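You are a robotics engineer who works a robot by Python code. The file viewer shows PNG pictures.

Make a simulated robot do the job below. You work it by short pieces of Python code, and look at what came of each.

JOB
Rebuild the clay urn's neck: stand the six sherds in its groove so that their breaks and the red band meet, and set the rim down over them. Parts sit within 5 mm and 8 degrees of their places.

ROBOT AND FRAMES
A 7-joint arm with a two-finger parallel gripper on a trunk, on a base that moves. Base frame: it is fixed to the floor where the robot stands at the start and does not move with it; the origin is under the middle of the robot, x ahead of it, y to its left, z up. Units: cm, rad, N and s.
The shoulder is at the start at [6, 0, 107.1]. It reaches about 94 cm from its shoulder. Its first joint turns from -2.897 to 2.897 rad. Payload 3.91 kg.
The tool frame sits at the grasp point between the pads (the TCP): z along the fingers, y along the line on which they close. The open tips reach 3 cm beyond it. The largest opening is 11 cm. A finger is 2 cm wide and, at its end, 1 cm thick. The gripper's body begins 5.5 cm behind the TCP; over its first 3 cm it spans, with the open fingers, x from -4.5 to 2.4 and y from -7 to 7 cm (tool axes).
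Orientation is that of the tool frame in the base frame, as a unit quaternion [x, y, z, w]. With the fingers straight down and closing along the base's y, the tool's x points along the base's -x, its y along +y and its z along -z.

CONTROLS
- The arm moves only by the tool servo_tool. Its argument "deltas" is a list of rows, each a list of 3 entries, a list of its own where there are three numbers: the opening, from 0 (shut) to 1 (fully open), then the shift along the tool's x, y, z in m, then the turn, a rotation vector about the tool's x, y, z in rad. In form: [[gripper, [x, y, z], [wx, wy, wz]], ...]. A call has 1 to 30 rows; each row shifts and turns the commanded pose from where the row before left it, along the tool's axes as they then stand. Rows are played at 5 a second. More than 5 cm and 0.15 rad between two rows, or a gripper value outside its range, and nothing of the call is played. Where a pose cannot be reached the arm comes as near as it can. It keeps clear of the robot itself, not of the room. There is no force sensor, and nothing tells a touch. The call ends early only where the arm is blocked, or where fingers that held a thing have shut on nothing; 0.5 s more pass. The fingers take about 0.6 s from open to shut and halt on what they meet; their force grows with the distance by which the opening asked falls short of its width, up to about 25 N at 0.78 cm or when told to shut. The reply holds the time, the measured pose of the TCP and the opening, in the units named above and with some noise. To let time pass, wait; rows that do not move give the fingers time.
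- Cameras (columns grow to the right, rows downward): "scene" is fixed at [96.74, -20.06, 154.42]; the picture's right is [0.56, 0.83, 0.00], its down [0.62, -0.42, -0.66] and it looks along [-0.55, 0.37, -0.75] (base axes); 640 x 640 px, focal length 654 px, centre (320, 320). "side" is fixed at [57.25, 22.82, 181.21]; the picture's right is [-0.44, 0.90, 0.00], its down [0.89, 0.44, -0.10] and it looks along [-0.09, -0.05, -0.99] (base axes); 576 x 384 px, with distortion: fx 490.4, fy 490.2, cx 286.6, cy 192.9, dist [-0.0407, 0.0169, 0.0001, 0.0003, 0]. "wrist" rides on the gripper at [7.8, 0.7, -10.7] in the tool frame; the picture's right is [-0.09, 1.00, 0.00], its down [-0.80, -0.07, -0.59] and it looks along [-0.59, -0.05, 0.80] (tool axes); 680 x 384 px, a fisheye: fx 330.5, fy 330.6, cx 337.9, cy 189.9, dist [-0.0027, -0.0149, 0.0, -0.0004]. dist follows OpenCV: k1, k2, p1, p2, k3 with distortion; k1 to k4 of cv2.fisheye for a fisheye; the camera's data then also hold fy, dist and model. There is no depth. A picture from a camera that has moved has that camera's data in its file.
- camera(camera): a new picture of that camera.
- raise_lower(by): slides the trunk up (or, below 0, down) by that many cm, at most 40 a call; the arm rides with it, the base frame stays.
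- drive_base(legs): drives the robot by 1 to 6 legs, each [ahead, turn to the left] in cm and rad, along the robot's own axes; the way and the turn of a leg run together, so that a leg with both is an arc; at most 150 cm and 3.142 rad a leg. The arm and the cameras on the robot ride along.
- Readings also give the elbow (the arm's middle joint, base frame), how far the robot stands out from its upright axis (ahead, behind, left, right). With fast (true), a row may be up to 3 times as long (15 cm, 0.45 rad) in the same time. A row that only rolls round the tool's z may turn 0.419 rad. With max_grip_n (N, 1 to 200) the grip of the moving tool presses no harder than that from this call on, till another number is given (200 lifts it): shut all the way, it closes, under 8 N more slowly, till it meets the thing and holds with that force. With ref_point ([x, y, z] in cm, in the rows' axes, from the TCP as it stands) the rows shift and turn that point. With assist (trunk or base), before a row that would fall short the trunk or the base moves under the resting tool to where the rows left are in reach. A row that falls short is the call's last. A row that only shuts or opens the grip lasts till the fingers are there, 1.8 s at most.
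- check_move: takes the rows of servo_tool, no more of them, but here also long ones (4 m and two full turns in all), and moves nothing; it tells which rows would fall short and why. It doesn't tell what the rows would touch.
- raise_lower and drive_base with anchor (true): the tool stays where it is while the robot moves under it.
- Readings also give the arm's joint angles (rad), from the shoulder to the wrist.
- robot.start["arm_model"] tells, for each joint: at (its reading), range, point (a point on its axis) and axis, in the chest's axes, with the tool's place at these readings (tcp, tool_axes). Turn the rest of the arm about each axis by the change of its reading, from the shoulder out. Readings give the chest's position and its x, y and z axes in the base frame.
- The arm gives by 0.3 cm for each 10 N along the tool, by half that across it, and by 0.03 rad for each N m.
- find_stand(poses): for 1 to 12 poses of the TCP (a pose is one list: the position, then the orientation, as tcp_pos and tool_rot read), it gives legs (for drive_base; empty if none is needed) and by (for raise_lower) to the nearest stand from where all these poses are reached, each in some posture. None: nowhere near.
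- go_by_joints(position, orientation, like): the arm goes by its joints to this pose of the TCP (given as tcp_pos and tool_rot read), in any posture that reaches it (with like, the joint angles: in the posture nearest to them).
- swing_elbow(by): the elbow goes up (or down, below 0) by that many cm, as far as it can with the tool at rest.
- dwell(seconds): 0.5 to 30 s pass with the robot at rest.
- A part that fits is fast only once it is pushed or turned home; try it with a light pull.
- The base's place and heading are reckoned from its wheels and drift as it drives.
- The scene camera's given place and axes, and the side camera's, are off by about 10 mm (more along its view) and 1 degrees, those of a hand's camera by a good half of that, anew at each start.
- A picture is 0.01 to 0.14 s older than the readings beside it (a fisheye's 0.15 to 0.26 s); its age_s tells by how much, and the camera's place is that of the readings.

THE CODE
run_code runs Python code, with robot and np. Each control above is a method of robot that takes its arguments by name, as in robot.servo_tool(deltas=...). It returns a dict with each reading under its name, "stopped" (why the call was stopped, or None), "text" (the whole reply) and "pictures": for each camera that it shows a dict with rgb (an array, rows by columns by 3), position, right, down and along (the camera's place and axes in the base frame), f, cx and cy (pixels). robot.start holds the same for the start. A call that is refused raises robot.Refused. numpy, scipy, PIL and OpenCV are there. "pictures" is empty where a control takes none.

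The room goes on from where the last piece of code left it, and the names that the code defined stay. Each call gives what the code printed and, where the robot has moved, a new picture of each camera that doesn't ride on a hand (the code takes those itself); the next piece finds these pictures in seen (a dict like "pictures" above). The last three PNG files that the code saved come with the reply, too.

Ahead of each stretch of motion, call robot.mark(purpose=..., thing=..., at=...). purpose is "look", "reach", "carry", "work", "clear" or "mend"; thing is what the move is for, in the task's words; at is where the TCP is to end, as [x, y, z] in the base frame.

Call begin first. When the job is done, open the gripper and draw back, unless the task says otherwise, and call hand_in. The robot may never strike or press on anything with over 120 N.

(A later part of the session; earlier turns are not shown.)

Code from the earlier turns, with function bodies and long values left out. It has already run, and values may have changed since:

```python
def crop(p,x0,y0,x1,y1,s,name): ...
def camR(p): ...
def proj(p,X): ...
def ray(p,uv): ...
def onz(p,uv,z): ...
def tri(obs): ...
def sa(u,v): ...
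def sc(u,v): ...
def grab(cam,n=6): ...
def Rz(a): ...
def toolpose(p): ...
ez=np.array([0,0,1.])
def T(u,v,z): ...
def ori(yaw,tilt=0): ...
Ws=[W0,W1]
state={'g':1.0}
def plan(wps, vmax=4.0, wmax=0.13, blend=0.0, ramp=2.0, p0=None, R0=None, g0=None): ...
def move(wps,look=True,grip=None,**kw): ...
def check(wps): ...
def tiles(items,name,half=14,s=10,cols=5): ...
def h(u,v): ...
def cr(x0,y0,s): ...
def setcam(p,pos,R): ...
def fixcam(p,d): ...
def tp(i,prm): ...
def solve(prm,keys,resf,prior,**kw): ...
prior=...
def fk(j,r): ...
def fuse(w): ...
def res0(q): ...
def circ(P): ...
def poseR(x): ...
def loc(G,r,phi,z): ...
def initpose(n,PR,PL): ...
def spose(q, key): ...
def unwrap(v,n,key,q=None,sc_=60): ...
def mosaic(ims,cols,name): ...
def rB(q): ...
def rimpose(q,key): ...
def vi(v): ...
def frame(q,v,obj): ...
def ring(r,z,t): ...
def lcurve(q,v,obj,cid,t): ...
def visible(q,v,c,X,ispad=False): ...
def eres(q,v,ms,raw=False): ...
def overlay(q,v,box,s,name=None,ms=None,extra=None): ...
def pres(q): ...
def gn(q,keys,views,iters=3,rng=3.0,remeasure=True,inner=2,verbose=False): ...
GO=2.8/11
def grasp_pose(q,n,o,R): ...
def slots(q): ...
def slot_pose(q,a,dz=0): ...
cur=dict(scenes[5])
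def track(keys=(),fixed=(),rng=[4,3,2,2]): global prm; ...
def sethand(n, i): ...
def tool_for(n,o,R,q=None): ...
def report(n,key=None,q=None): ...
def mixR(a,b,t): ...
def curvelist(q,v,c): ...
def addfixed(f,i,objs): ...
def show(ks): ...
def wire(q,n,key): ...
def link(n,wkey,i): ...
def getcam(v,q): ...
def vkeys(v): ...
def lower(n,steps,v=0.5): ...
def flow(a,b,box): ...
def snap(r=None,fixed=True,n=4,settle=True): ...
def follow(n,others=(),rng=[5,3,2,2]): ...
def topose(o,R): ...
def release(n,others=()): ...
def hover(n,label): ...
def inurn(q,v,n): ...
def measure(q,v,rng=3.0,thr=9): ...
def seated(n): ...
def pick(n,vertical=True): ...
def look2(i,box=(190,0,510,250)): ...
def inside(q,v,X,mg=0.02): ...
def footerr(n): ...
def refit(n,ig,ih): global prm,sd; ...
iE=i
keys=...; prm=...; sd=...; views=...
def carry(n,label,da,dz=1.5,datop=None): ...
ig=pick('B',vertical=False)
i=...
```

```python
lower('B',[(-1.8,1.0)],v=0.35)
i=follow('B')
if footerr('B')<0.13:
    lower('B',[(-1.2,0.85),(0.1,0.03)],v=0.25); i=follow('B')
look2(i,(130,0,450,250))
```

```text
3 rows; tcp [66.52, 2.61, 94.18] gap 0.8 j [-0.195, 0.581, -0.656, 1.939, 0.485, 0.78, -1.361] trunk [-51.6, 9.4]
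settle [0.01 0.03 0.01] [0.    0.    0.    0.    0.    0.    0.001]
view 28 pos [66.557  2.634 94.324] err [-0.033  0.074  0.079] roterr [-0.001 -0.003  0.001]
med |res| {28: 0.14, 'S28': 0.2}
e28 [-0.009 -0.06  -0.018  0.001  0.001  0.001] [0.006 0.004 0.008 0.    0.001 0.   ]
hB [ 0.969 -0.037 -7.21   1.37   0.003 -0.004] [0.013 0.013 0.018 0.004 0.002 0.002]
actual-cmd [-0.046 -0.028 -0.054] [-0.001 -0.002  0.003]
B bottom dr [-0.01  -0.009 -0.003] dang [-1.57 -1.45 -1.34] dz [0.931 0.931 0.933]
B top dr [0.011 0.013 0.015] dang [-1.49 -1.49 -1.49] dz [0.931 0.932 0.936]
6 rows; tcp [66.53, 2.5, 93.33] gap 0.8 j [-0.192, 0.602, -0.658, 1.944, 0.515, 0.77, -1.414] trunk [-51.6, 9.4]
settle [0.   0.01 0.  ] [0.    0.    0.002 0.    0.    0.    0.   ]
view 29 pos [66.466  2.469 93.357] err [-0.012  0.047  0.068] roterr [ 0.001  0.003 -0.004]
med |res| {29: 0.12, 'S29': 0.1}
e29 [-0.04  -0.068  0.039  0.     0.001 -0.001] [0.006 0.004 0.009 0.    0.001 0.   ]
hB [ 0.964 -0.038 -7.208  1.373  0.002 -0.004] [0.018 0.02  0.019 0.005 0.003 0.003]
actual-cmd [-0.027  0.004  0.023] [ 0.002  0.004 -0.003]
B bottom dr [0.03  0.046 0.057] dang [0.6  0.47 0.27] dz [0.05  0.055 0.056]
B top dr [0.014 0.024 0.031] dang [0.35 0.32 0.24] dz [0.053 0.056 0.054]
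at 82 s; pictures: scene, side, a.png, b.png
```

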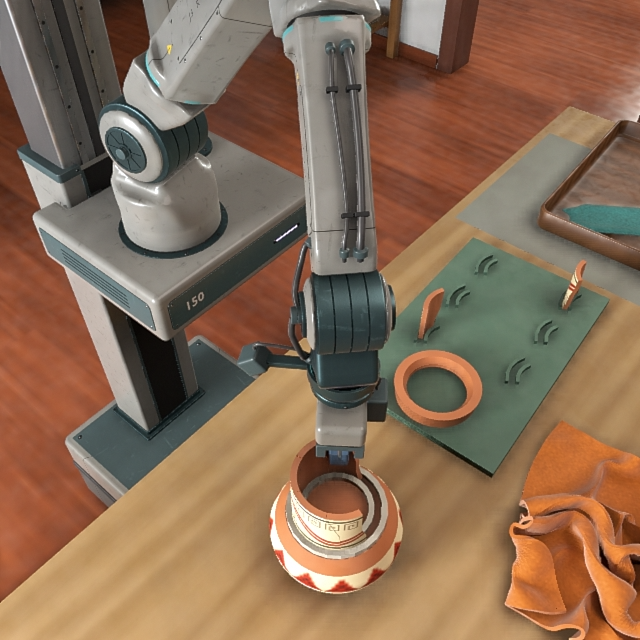

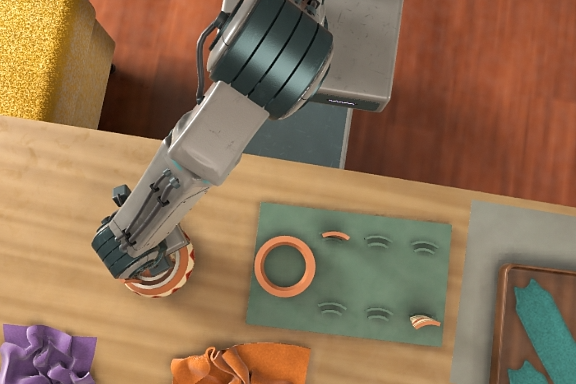

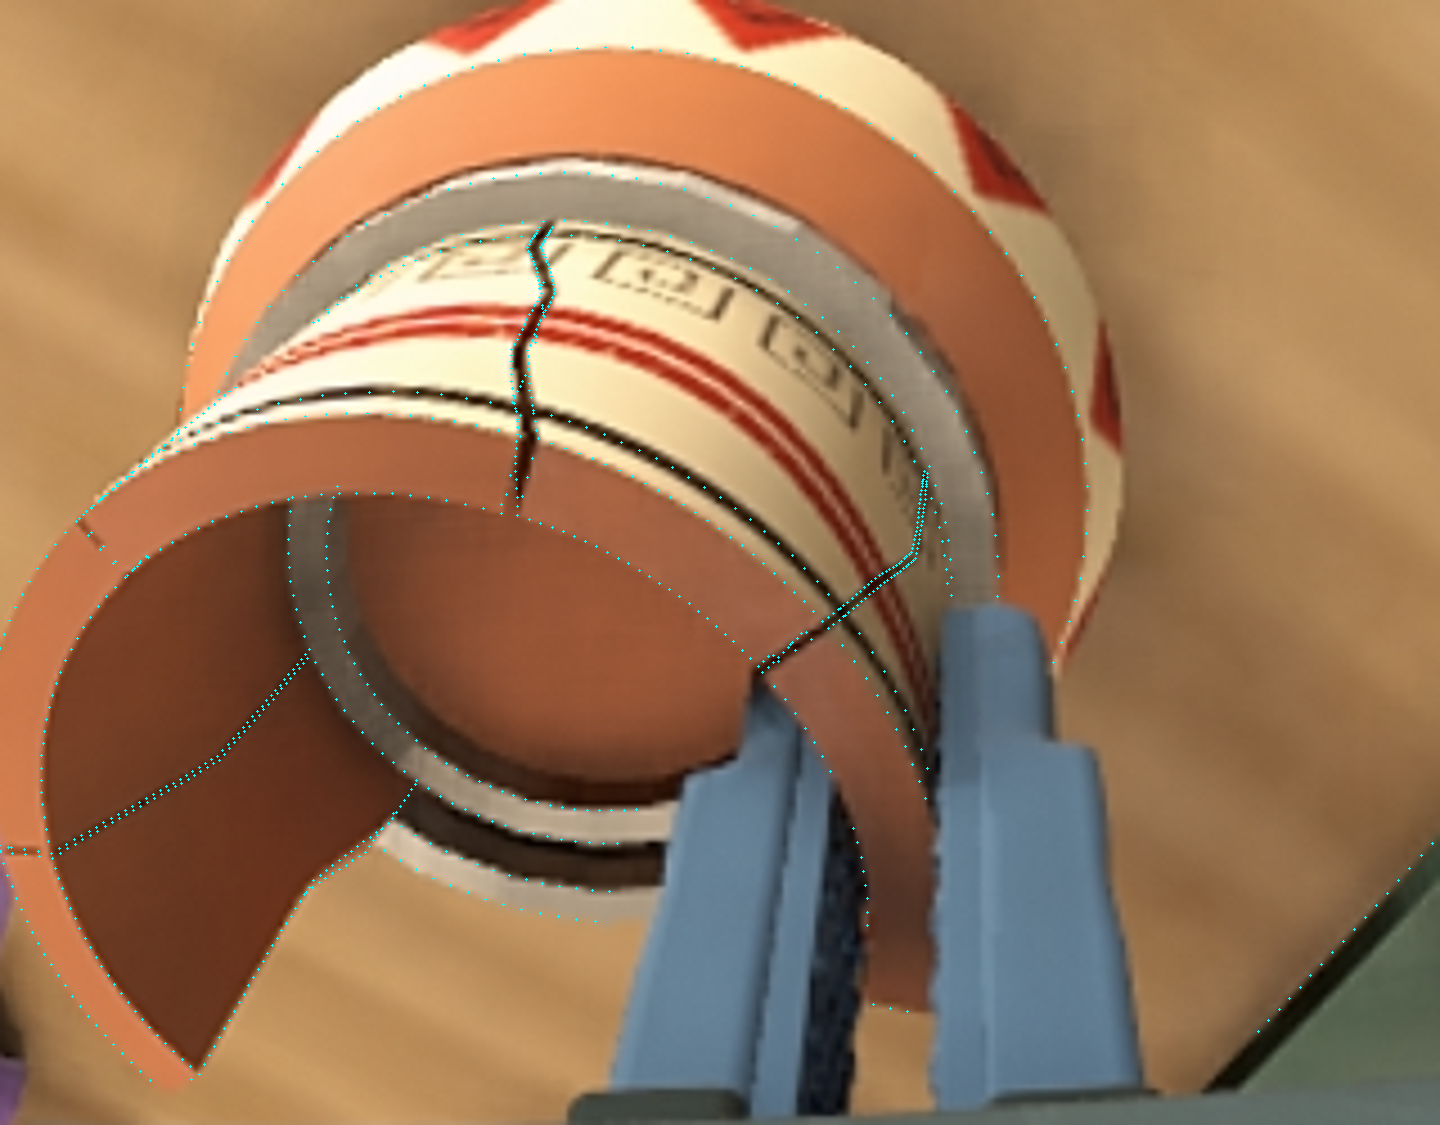

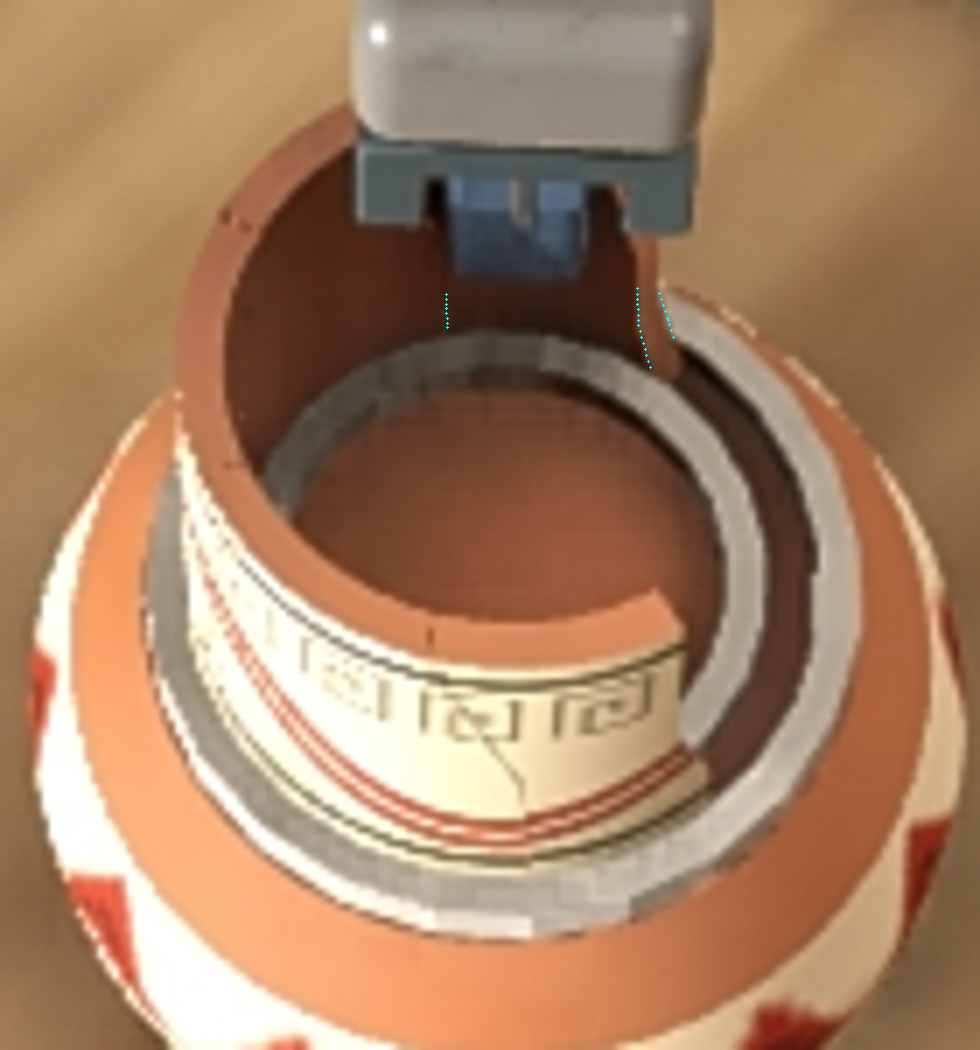

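```python
def after(n,nxt,label,box):
    global prm,sd
    i=release(n); ir=i
    overlay(prm,i,box,4.5,'a.png')
    if np.abs(prm['q'+n][4:]).max()<0.04:
        i=hover(nxt,label)
        seated(n); placed=[k for k,v in cur.items() if isinstance(v,str) and v[0]=='q']+['U','urn']
        new=[ir,i,addfixed('S',i,placed),addfixed('D',i,placed)]; views.extend(new); keys.extend(['e%d'%ir,'e%d'%i,'q'+n])
        prm,sd=gn(prm,keys,views,iters=2,rng=[3,2],remeasure=new)
        show(['urn','G','e%d'%i,cur[nxt],'s'+n,'s'+nxt]); report(n); print(np.degrees(slots(prm)[1]))
        overlay(prm,i,(0,0,680,260),2.5,'b.png'); overlay(prm,'S%d'%i,(265,425,405,575),7,'c.png')
        state['p'],state['R']=tp(i,prm)
after('B','F','fifth sherd',(130,0,450,250))
```

```text
settle [0. 0. 0.] [0. 0. 0. 0. 0. 0. 0.]
med |res| {30: 0.13, 'S30': 0.13}
e30 [-0.038 -0.061  0.035  0.     0.001 -0.001] [0.006 0.004 0.009 0.    0.001 0.   ]
qB [67.049  3.152 86.103  2.32  -0.004 -0.003] [0.04  0.031 0.045 0.011 0.006 0.008]
actual-cmd [ 0.012  0.017 -0.017] [-0.  0. -0.]
B bottom dr [0.003 0.012 0.021] dang [0.23 0.27 0.25] dz [0.06  0.059 0.063]
B top dr [0.046 0.052 0.05 ] dang [ 0.26  0.06 -0.15] dz [0.059 0.061 0.067]
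every row is in reach
20 rows; tcp [57.77, 52.55, 90.95] gap 2.79 j [-0.799, 0.883, -0.316, 1.335, 0.29, 0.963, -1.353] trunk [-51.6, 9.4]
settle [0.02 0.01 0.01] [ 0.     0.002  0.    -0.002  0.     0.002  0.   ]
view 31 pos [57.646 52.427 91.044] err [-0.195 -0.026  0.094] roterr [-0.003 -0.007 -0.002]
med |res| {31: 0.22}
e31 [-0.013 -0.095 -0.027 -0.001  0.     0.001] [0.032 0.034 0.035 0.002 0.002 0.001]
pF [57.463 53.177 79.053  3.472  0.001 -0.002] [0.027 0.03  0.016 0.004 0.004 0.003]
actual-cmd [-0.113 -0.048 -0.032] [-0.003 -0.006 -0.001]
med |res| {0: 0.14, 1: 0.16, 2: 0.11, 3: 0.15, 4: 0.15, 5: 0.13, 'S': 0.1, 'D': 0.12, 'S5': 0.19, 'D4': 0.1, 6: 0.14, 7: 0.18, 8: 0.16, 'S7': 0.11, 10: 0.16, 'S10': 0.11, 12: 0.16, 13: 0.12, 'S13': 0.11, 'D13': 0.1, 14: 0.12, 15: 0.13, 'S14': 0.08, 'S15': 0.11, 18: 0.12, 19: 0.14, 'S19': 0.12, 'D19': 0.11, 20: 0.14, 21: 0.15, 'S20': 0.13, 'S21': 0.14, 24: 0.15, 25: 0.22, 'S25': 0.14, 'D25': 0.1, 26: 0.18, 27: 0.13, 'S26': 0.12, 'S27': 0.13, 30: 0.13, 31: 0.18, 'S31': 0.12, 'D31': 0.1}
urn [70.214 -0.202 86.849] [0.023 0.022 0.047]
G [4.966 4.268 7.601 7.065 1.219] [0.005 0.005 0.016 0.016 0.016]
e31 [ 0.    -0.118 -0.021  0.     0.001  0.   ] [0.029 0.03  0.037 0.001 0.001 0.001]
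pF [57.462 53.181 79.049  3.472 -0.    -0.001] [0.031 0.041 0.051 0.008 0.002 0.002]
sB [ 24.6  25.2  25.7  26.6  27.6  31.3  35.2  38.8  42.4 -24.6 -21.2 -17.9 -17.1 -16.5 -13.1  -9.9  -9.1  -8.7] 
sF [ 29.6  32.6  35.6  36.5  37.3  40.7  43.9  44.8  45.4 -29.6 -28.7 -27.8 -24.4 -21.1 -19.9 -18.9 -17.4 -15.8] 
B bottom dr [0.036 0.028 0.019] dang [0.41 0.32 0.27] dz [0.003 0.002 0.003]
B top dr [0.052 0.042 0.027] dang [0.38 0.2  0.09] dz [0.002 0.002 0.005]
0.7797805276414206
at 89 s; pictures: scene, side, a.png, b.png, c.png
```

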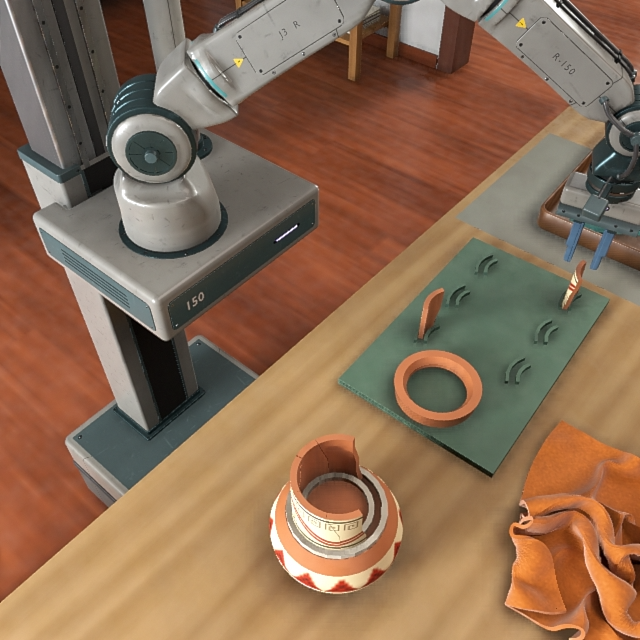

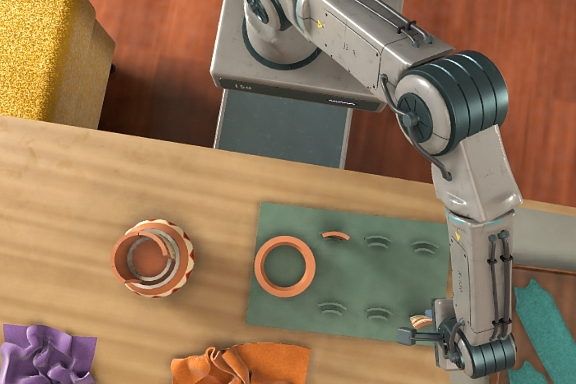

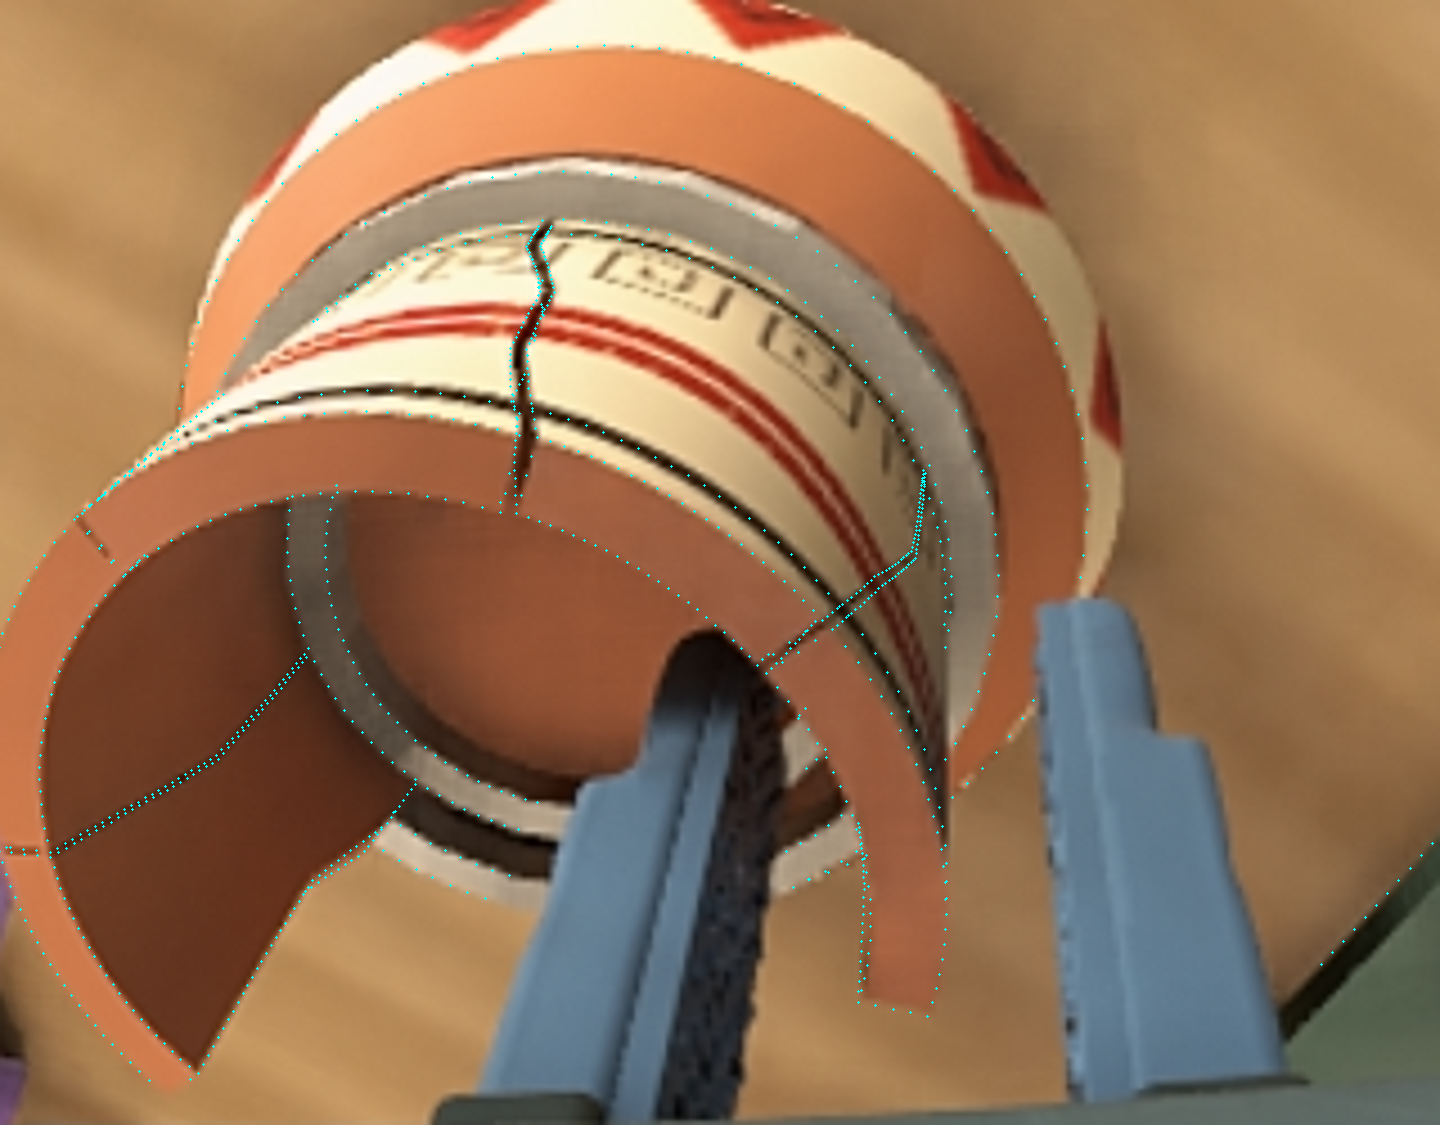

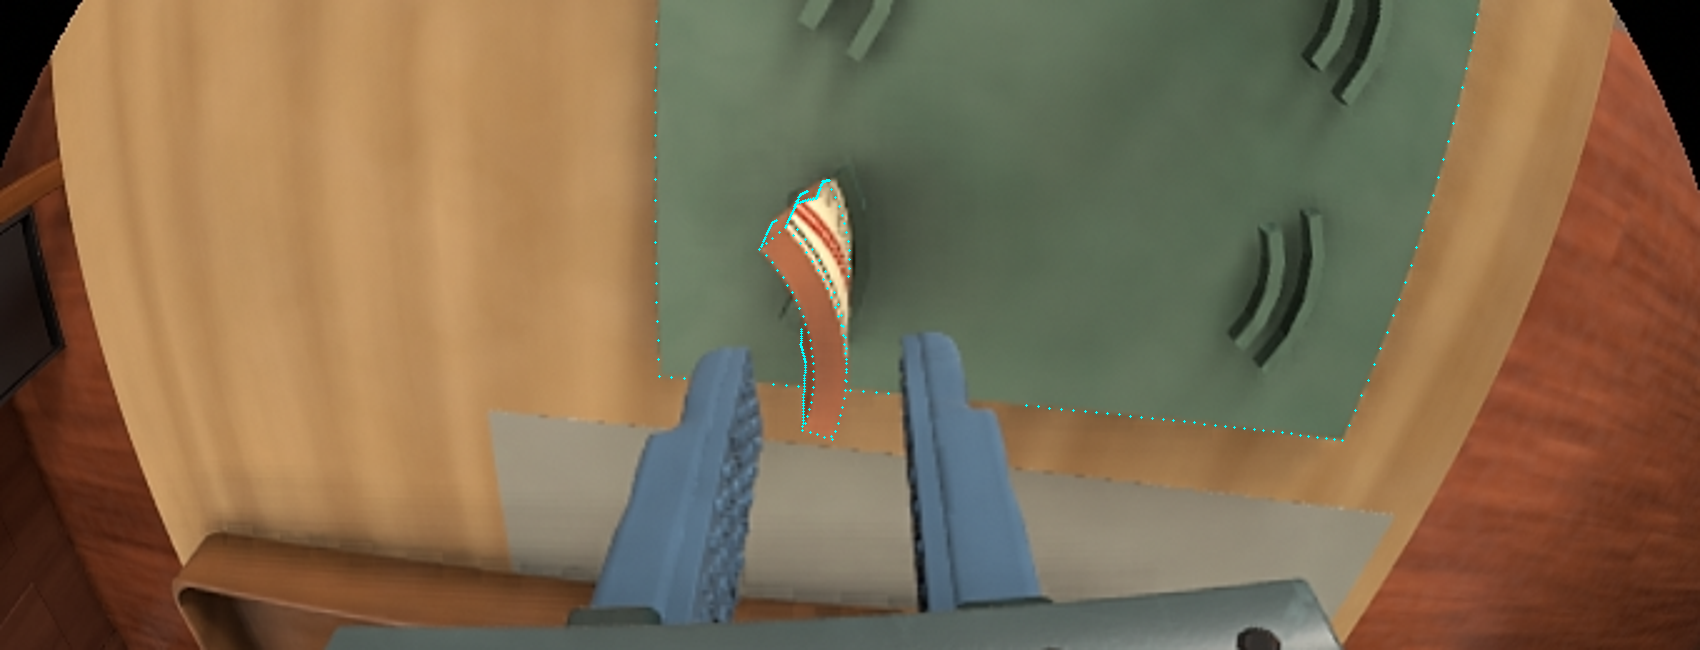

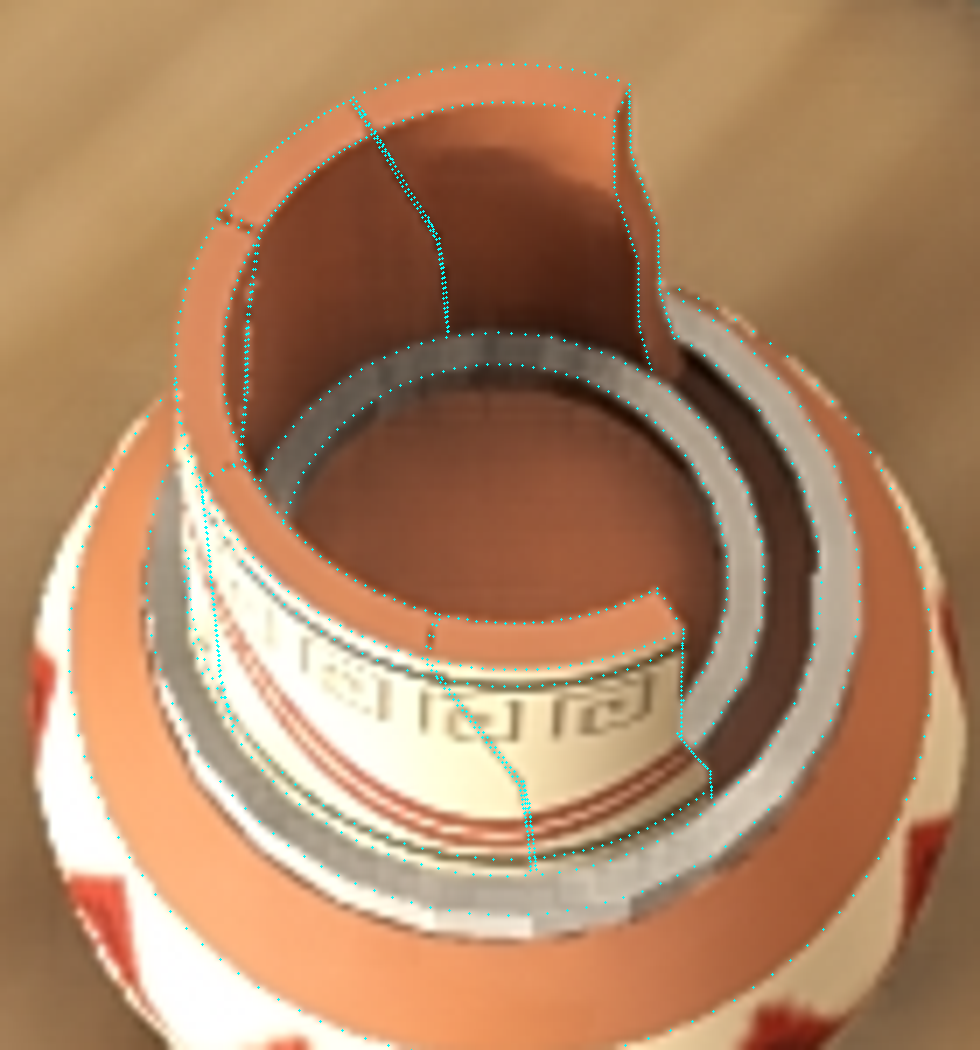

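```python
ig=pick('F'); overlay(prm,ig,(250,50,430,250),4,'c.png')
if 0.7<Ws[ig]['g']<0.95:
    i=carry('F','fifth sherd',-5.5); refit('F',ig,i); look2(i,(110,0,430,250))
```

```text
None [57.83, 52.67, 86.58] 0.81 [-0.777, 0.953, -0.283, 1.335, 0.3, 0.894, -1.367]
hand init [ 0.742 -0.045 -7.438  1.39  -0.001  0.004]
med |res| {32: 0.17}
e32 [-0.013 -0.176 -0.09  -0.001 -0.     0.001] [0.032 0.035 0.033 0.002 0.002 0.002]
hF [ 0.859 -0.054 -7.383  1.399 -0.007 -0.001] [0.02  0.017 0.033 0.005 0.002 0.003]
actual-cmd [-0.056 -0.04   0.067] [0.001 0.001 0.007]
every row is in reach
25 rows; tcp [70.64, 4.59, 94.77] gap 0.8 j [-0.323, 0.737, -0.852, 1.785, 0.686, 0.941, -0.394] trunk [-51.6, 9.4]
settle [0. 0. 0.] [0.    0.    0.    0.002 0.    0.    0.   ]
view 33 pos [70.699  4.319 94.882] err [-0.036  0.016 -0.041] roterr [ 0.     0.001 -0.007]
med |res| {33: 0.17, 'S33': 0.13}
e33 [-0.035  0.115 -0.013  0.     0.     0.001] [0.006 0.008 0.01  0.001 0.001 0.001]
hF [ 0.86  -0.051 -7.382  1.401 -0.007 -0.001] [0.014 0.012 0.016 0.003 0.002 0.002]
actual-cmd [-0.115  0.238 -0.212] [-0.001 -0.    -0.006]
F bottom dr [0.073 0.191 0.264] dang [-2.59 -3.37 -4.72] dz [1.289 1.289 1.289]
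F top dr [0.131 0.233 0.277] dang [-2.87 -3.99 -5.55] dz [1.289 1.289 1.289]
med |res| {0: 0.14, 1: 0.16, 2: 0.11, 3: 0.16, 4: 0.15, 5: 0.13, 'S': 0.11, 'D': 0.12, 'S5': 0.19, 'D4': 0.1, 6: 0.14, 7: 0.18, 8: 0.16, 'S7': 0.11, 10: 0.16, 'S10': 0.11, 12: 0.16, 13: 0.12, 'S13': 0.11, 'D13': 0.1, 14: 0.12, 15: 0.13, 'S14': 0.08, 'S15': 0.1, 18: 0.12, 19: 0.14, 'S19': 0.12, 'D19': 0.11, 20: 0.15, 21: 0.16, 'S20': 0.13, 'S21': 0.15, 24: 0.15, 25: 0.22, 'S25': 0.15, 'D25': 0.1, 26: 0.18, 27: 0.13, 'S26': 0.12, 'S27': 0.14, 30: 0.12, 31: 0.16, 'S31': 0.12, 'D31': 0.1, 32: 0.14, 33: 0.14, 'S32': 0.12, 'S33': 0.14}
urn [70.218 -0.209 86.848] [0.022 0.021 0.047]
G [4.968 4.27  7.604 7.069 1.219] [0.005 0.005 0.015 0.016 0.016]
e32 [ 0.022 -0.141 -0.073 -0.002  0.     0.002] [0.031 0.034 0.03  0.002 0.001 0.001]
e33 [-0.034  0.106 -0.015  0.     0.     0.001] [0.021 0.022 0.021 0.001 0.001 0.001]
gF [ 0.851 -0.049 -7.375  1.396 -0.007  0.003] [0.032 0.017 0.053 0.008 0.002 0.003]
hF [ 0.852 -0.032 -7.377  1.399 -0.005  0.003] [0.033 0.018 0.052 0.007 0.003 0.003]
sF [ 29.4  32.9  36.1  36.7  37.5  41.   44.4  45.   45.6 -29.4 -28.5 -27.6 -24.2 -20.9 -19.7 -18.8 -17.2 -15.7] 
F bottom dr [0.077 0.206 0.286] dang [-2.19 -3.04 -4.48] dz [1.286 1.294 1.3  ]
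F top dr [0.137 0.238 0.278] dang [-2.8  -3.95 -5.52] dz [1.29  1.298 1.303]
gap 0.7735004202323469
at 98 s; pictures: scene, side, c.png, a.png, b.png
```

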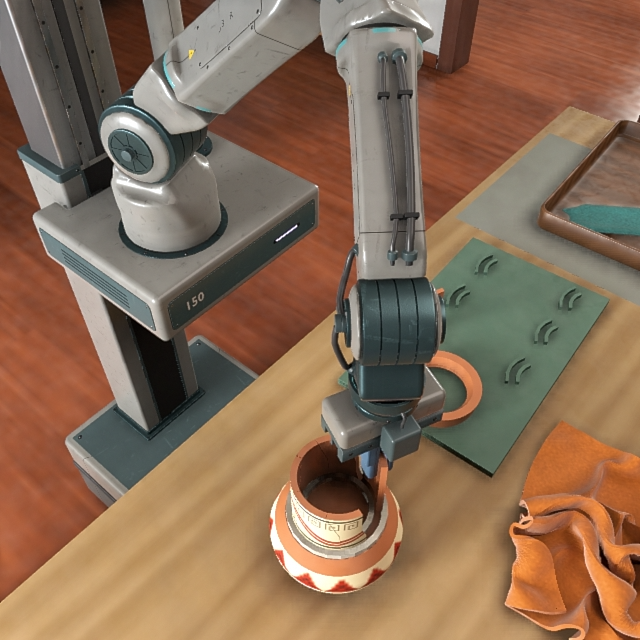

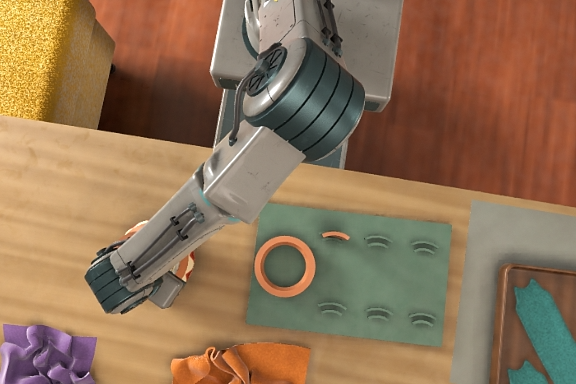

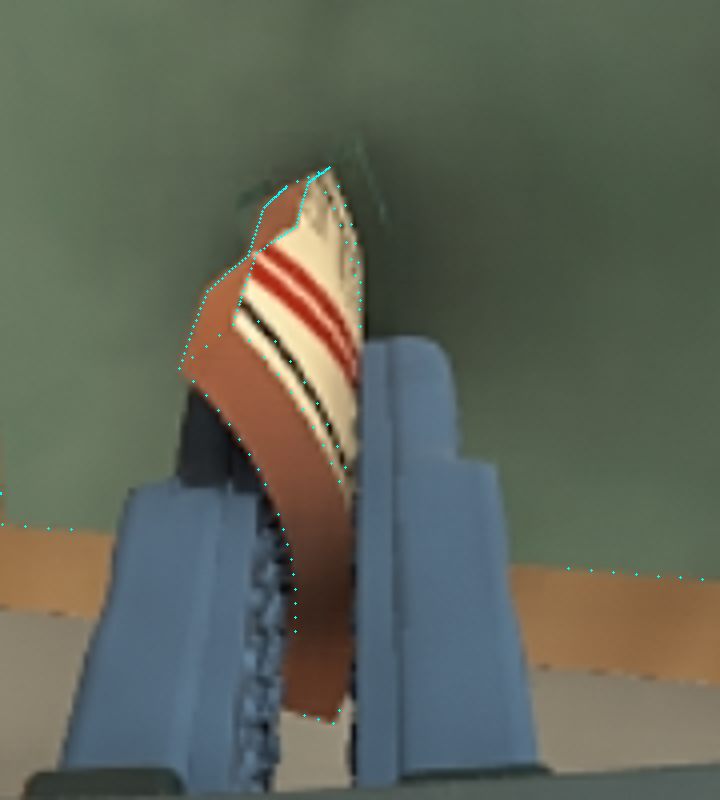

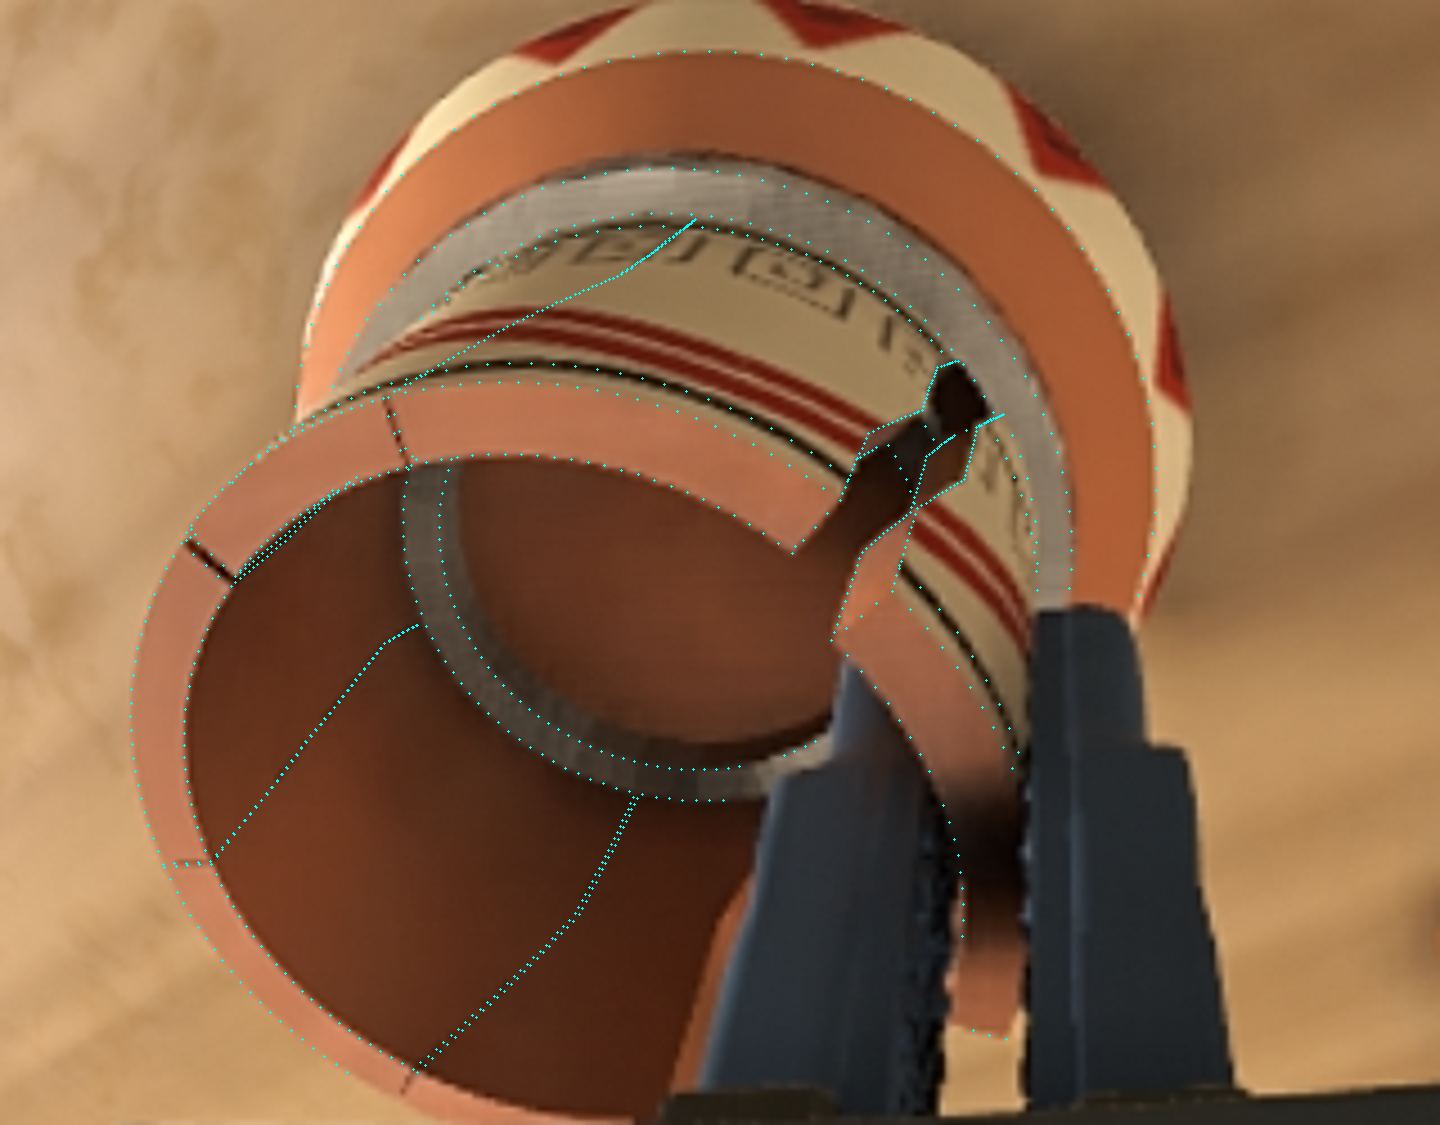

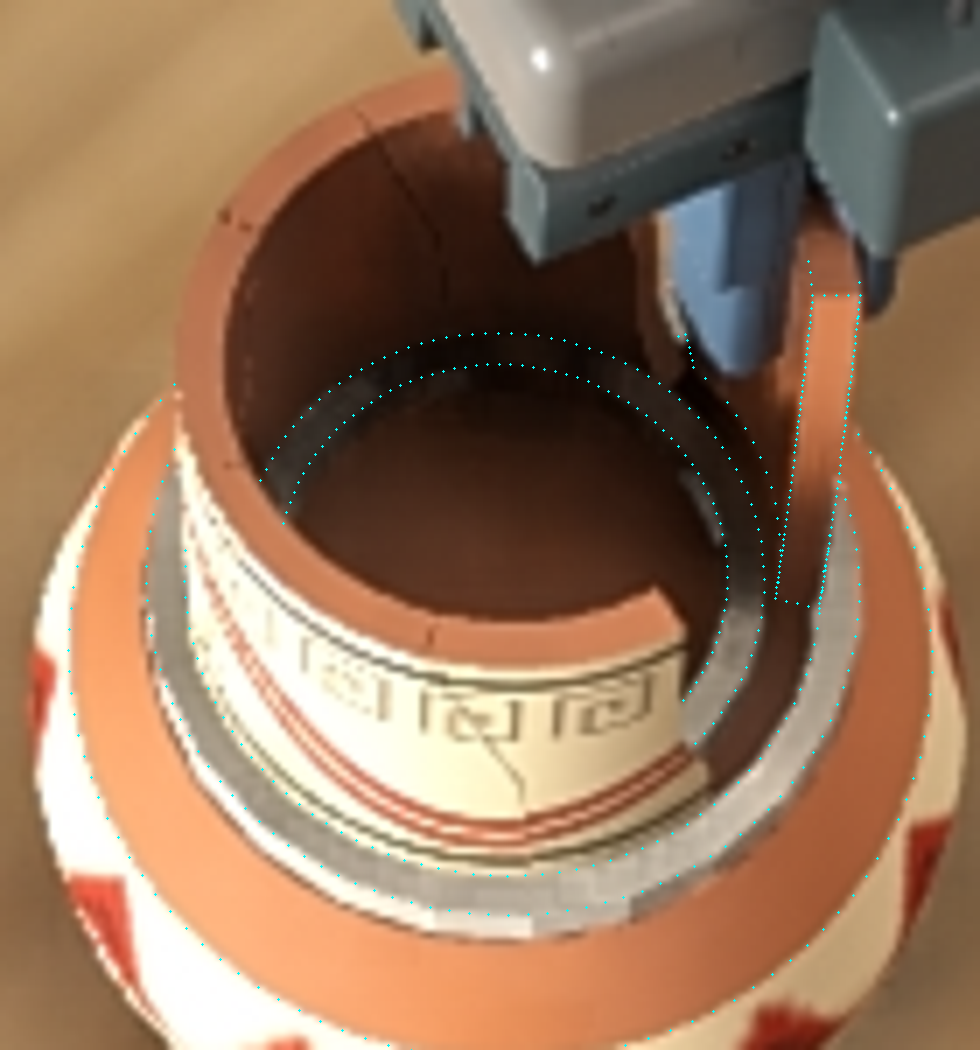

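```python
lower('F',[(-1.2,1.03)],v=0.3)
i=follow('F')
if footerr('F')<0.11:
    lower('F',[(-0.7,0.87),(0.8,0.03)],v=0.25); i=follow('F')
look2(i,(110,0,430,250))
```

```text
3 rows; tcp [70.56, 4.18, 94.57] gap 0.8 j [-0.307, 0.726, -0.831, 1.798, 0.672, 0.925, -0.468] trunk [-51.6, 9.4]
settle [0.02 0.01 0.01] [-0.002  0.     0.    -0.002  0.     0.     0.   ]
view 34 pos [70.347  4.236 94.502] err [-0.053 -0.082  0.06 ] roterr [ 0.003  0.003 -0.002]
med |res| {34: 0.14, 'S34': 0.13}
e34 [-0.085  0.074 -0.008 -0.     0.001 -0.   ] [0.005 0.007 0.01  0.001 0.001 0.001]
hF [ 0.85  -0.036 -7.389  1.4   -0.006  0.004] [0.012 0.011 0.016 0.003 0.002 0.002]
actual-cmd [-0.028 -0.031  0.03 ] [ 0.002  0.003 -0.001]
F bottom dr [-0.046 -0.031 -0.004] dang [-1.02 -0.66 -0.45] dz [1.038 1.047 1.055]
F top dr [-0.038 -0.031 -0.011] dang [-1.21 -0.88 -0.63] dz [1.042 1.051 1.059]
6 rows; tcp [70.29, 4.21, 93.7] gap 0.8 j [-0.295, 0.731, -0.808, 1.806, 0.677, 0.899, -0.511] trunk [-51.6, 9.4]
settle [ 0.   -0.03 -0.02] [0.002 0.    0.    0.    0.002 0.    0.   ]
view 35 pos [70.27   4.122 93.656] err [ 0.034 -0.199  0.204] roterr [0.003 0.002 0.002]
med |res| {35: 0.12, 'S35': 0.12}
e35 [-0.035  0.131 -0.041 -0.    -0.     0.001] [0.005 0.008 0.01  0.001 0.001 0.001]
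hF [ 0.856 -0.038 -7.386  1.398 -0.005  0.003] [0.019 0.017 0.016 0.004 0.003 0.003]
actual-cmd [ 0.046 -0.049  0.109] [ 0.003 -0.     0.003]
F bottom dr [ 0.014 -0.019 -0.044] dang [-0.03  0.08  0.38] dz [0.141 0.142 0.139]
F top dr [-0.031 -0.06  -0.069] dang [-0.06  0.35  0.9 ] dz [0.142 0.141 0.135]
at 101 s; pictures: scene, side, a.png, b.png
```

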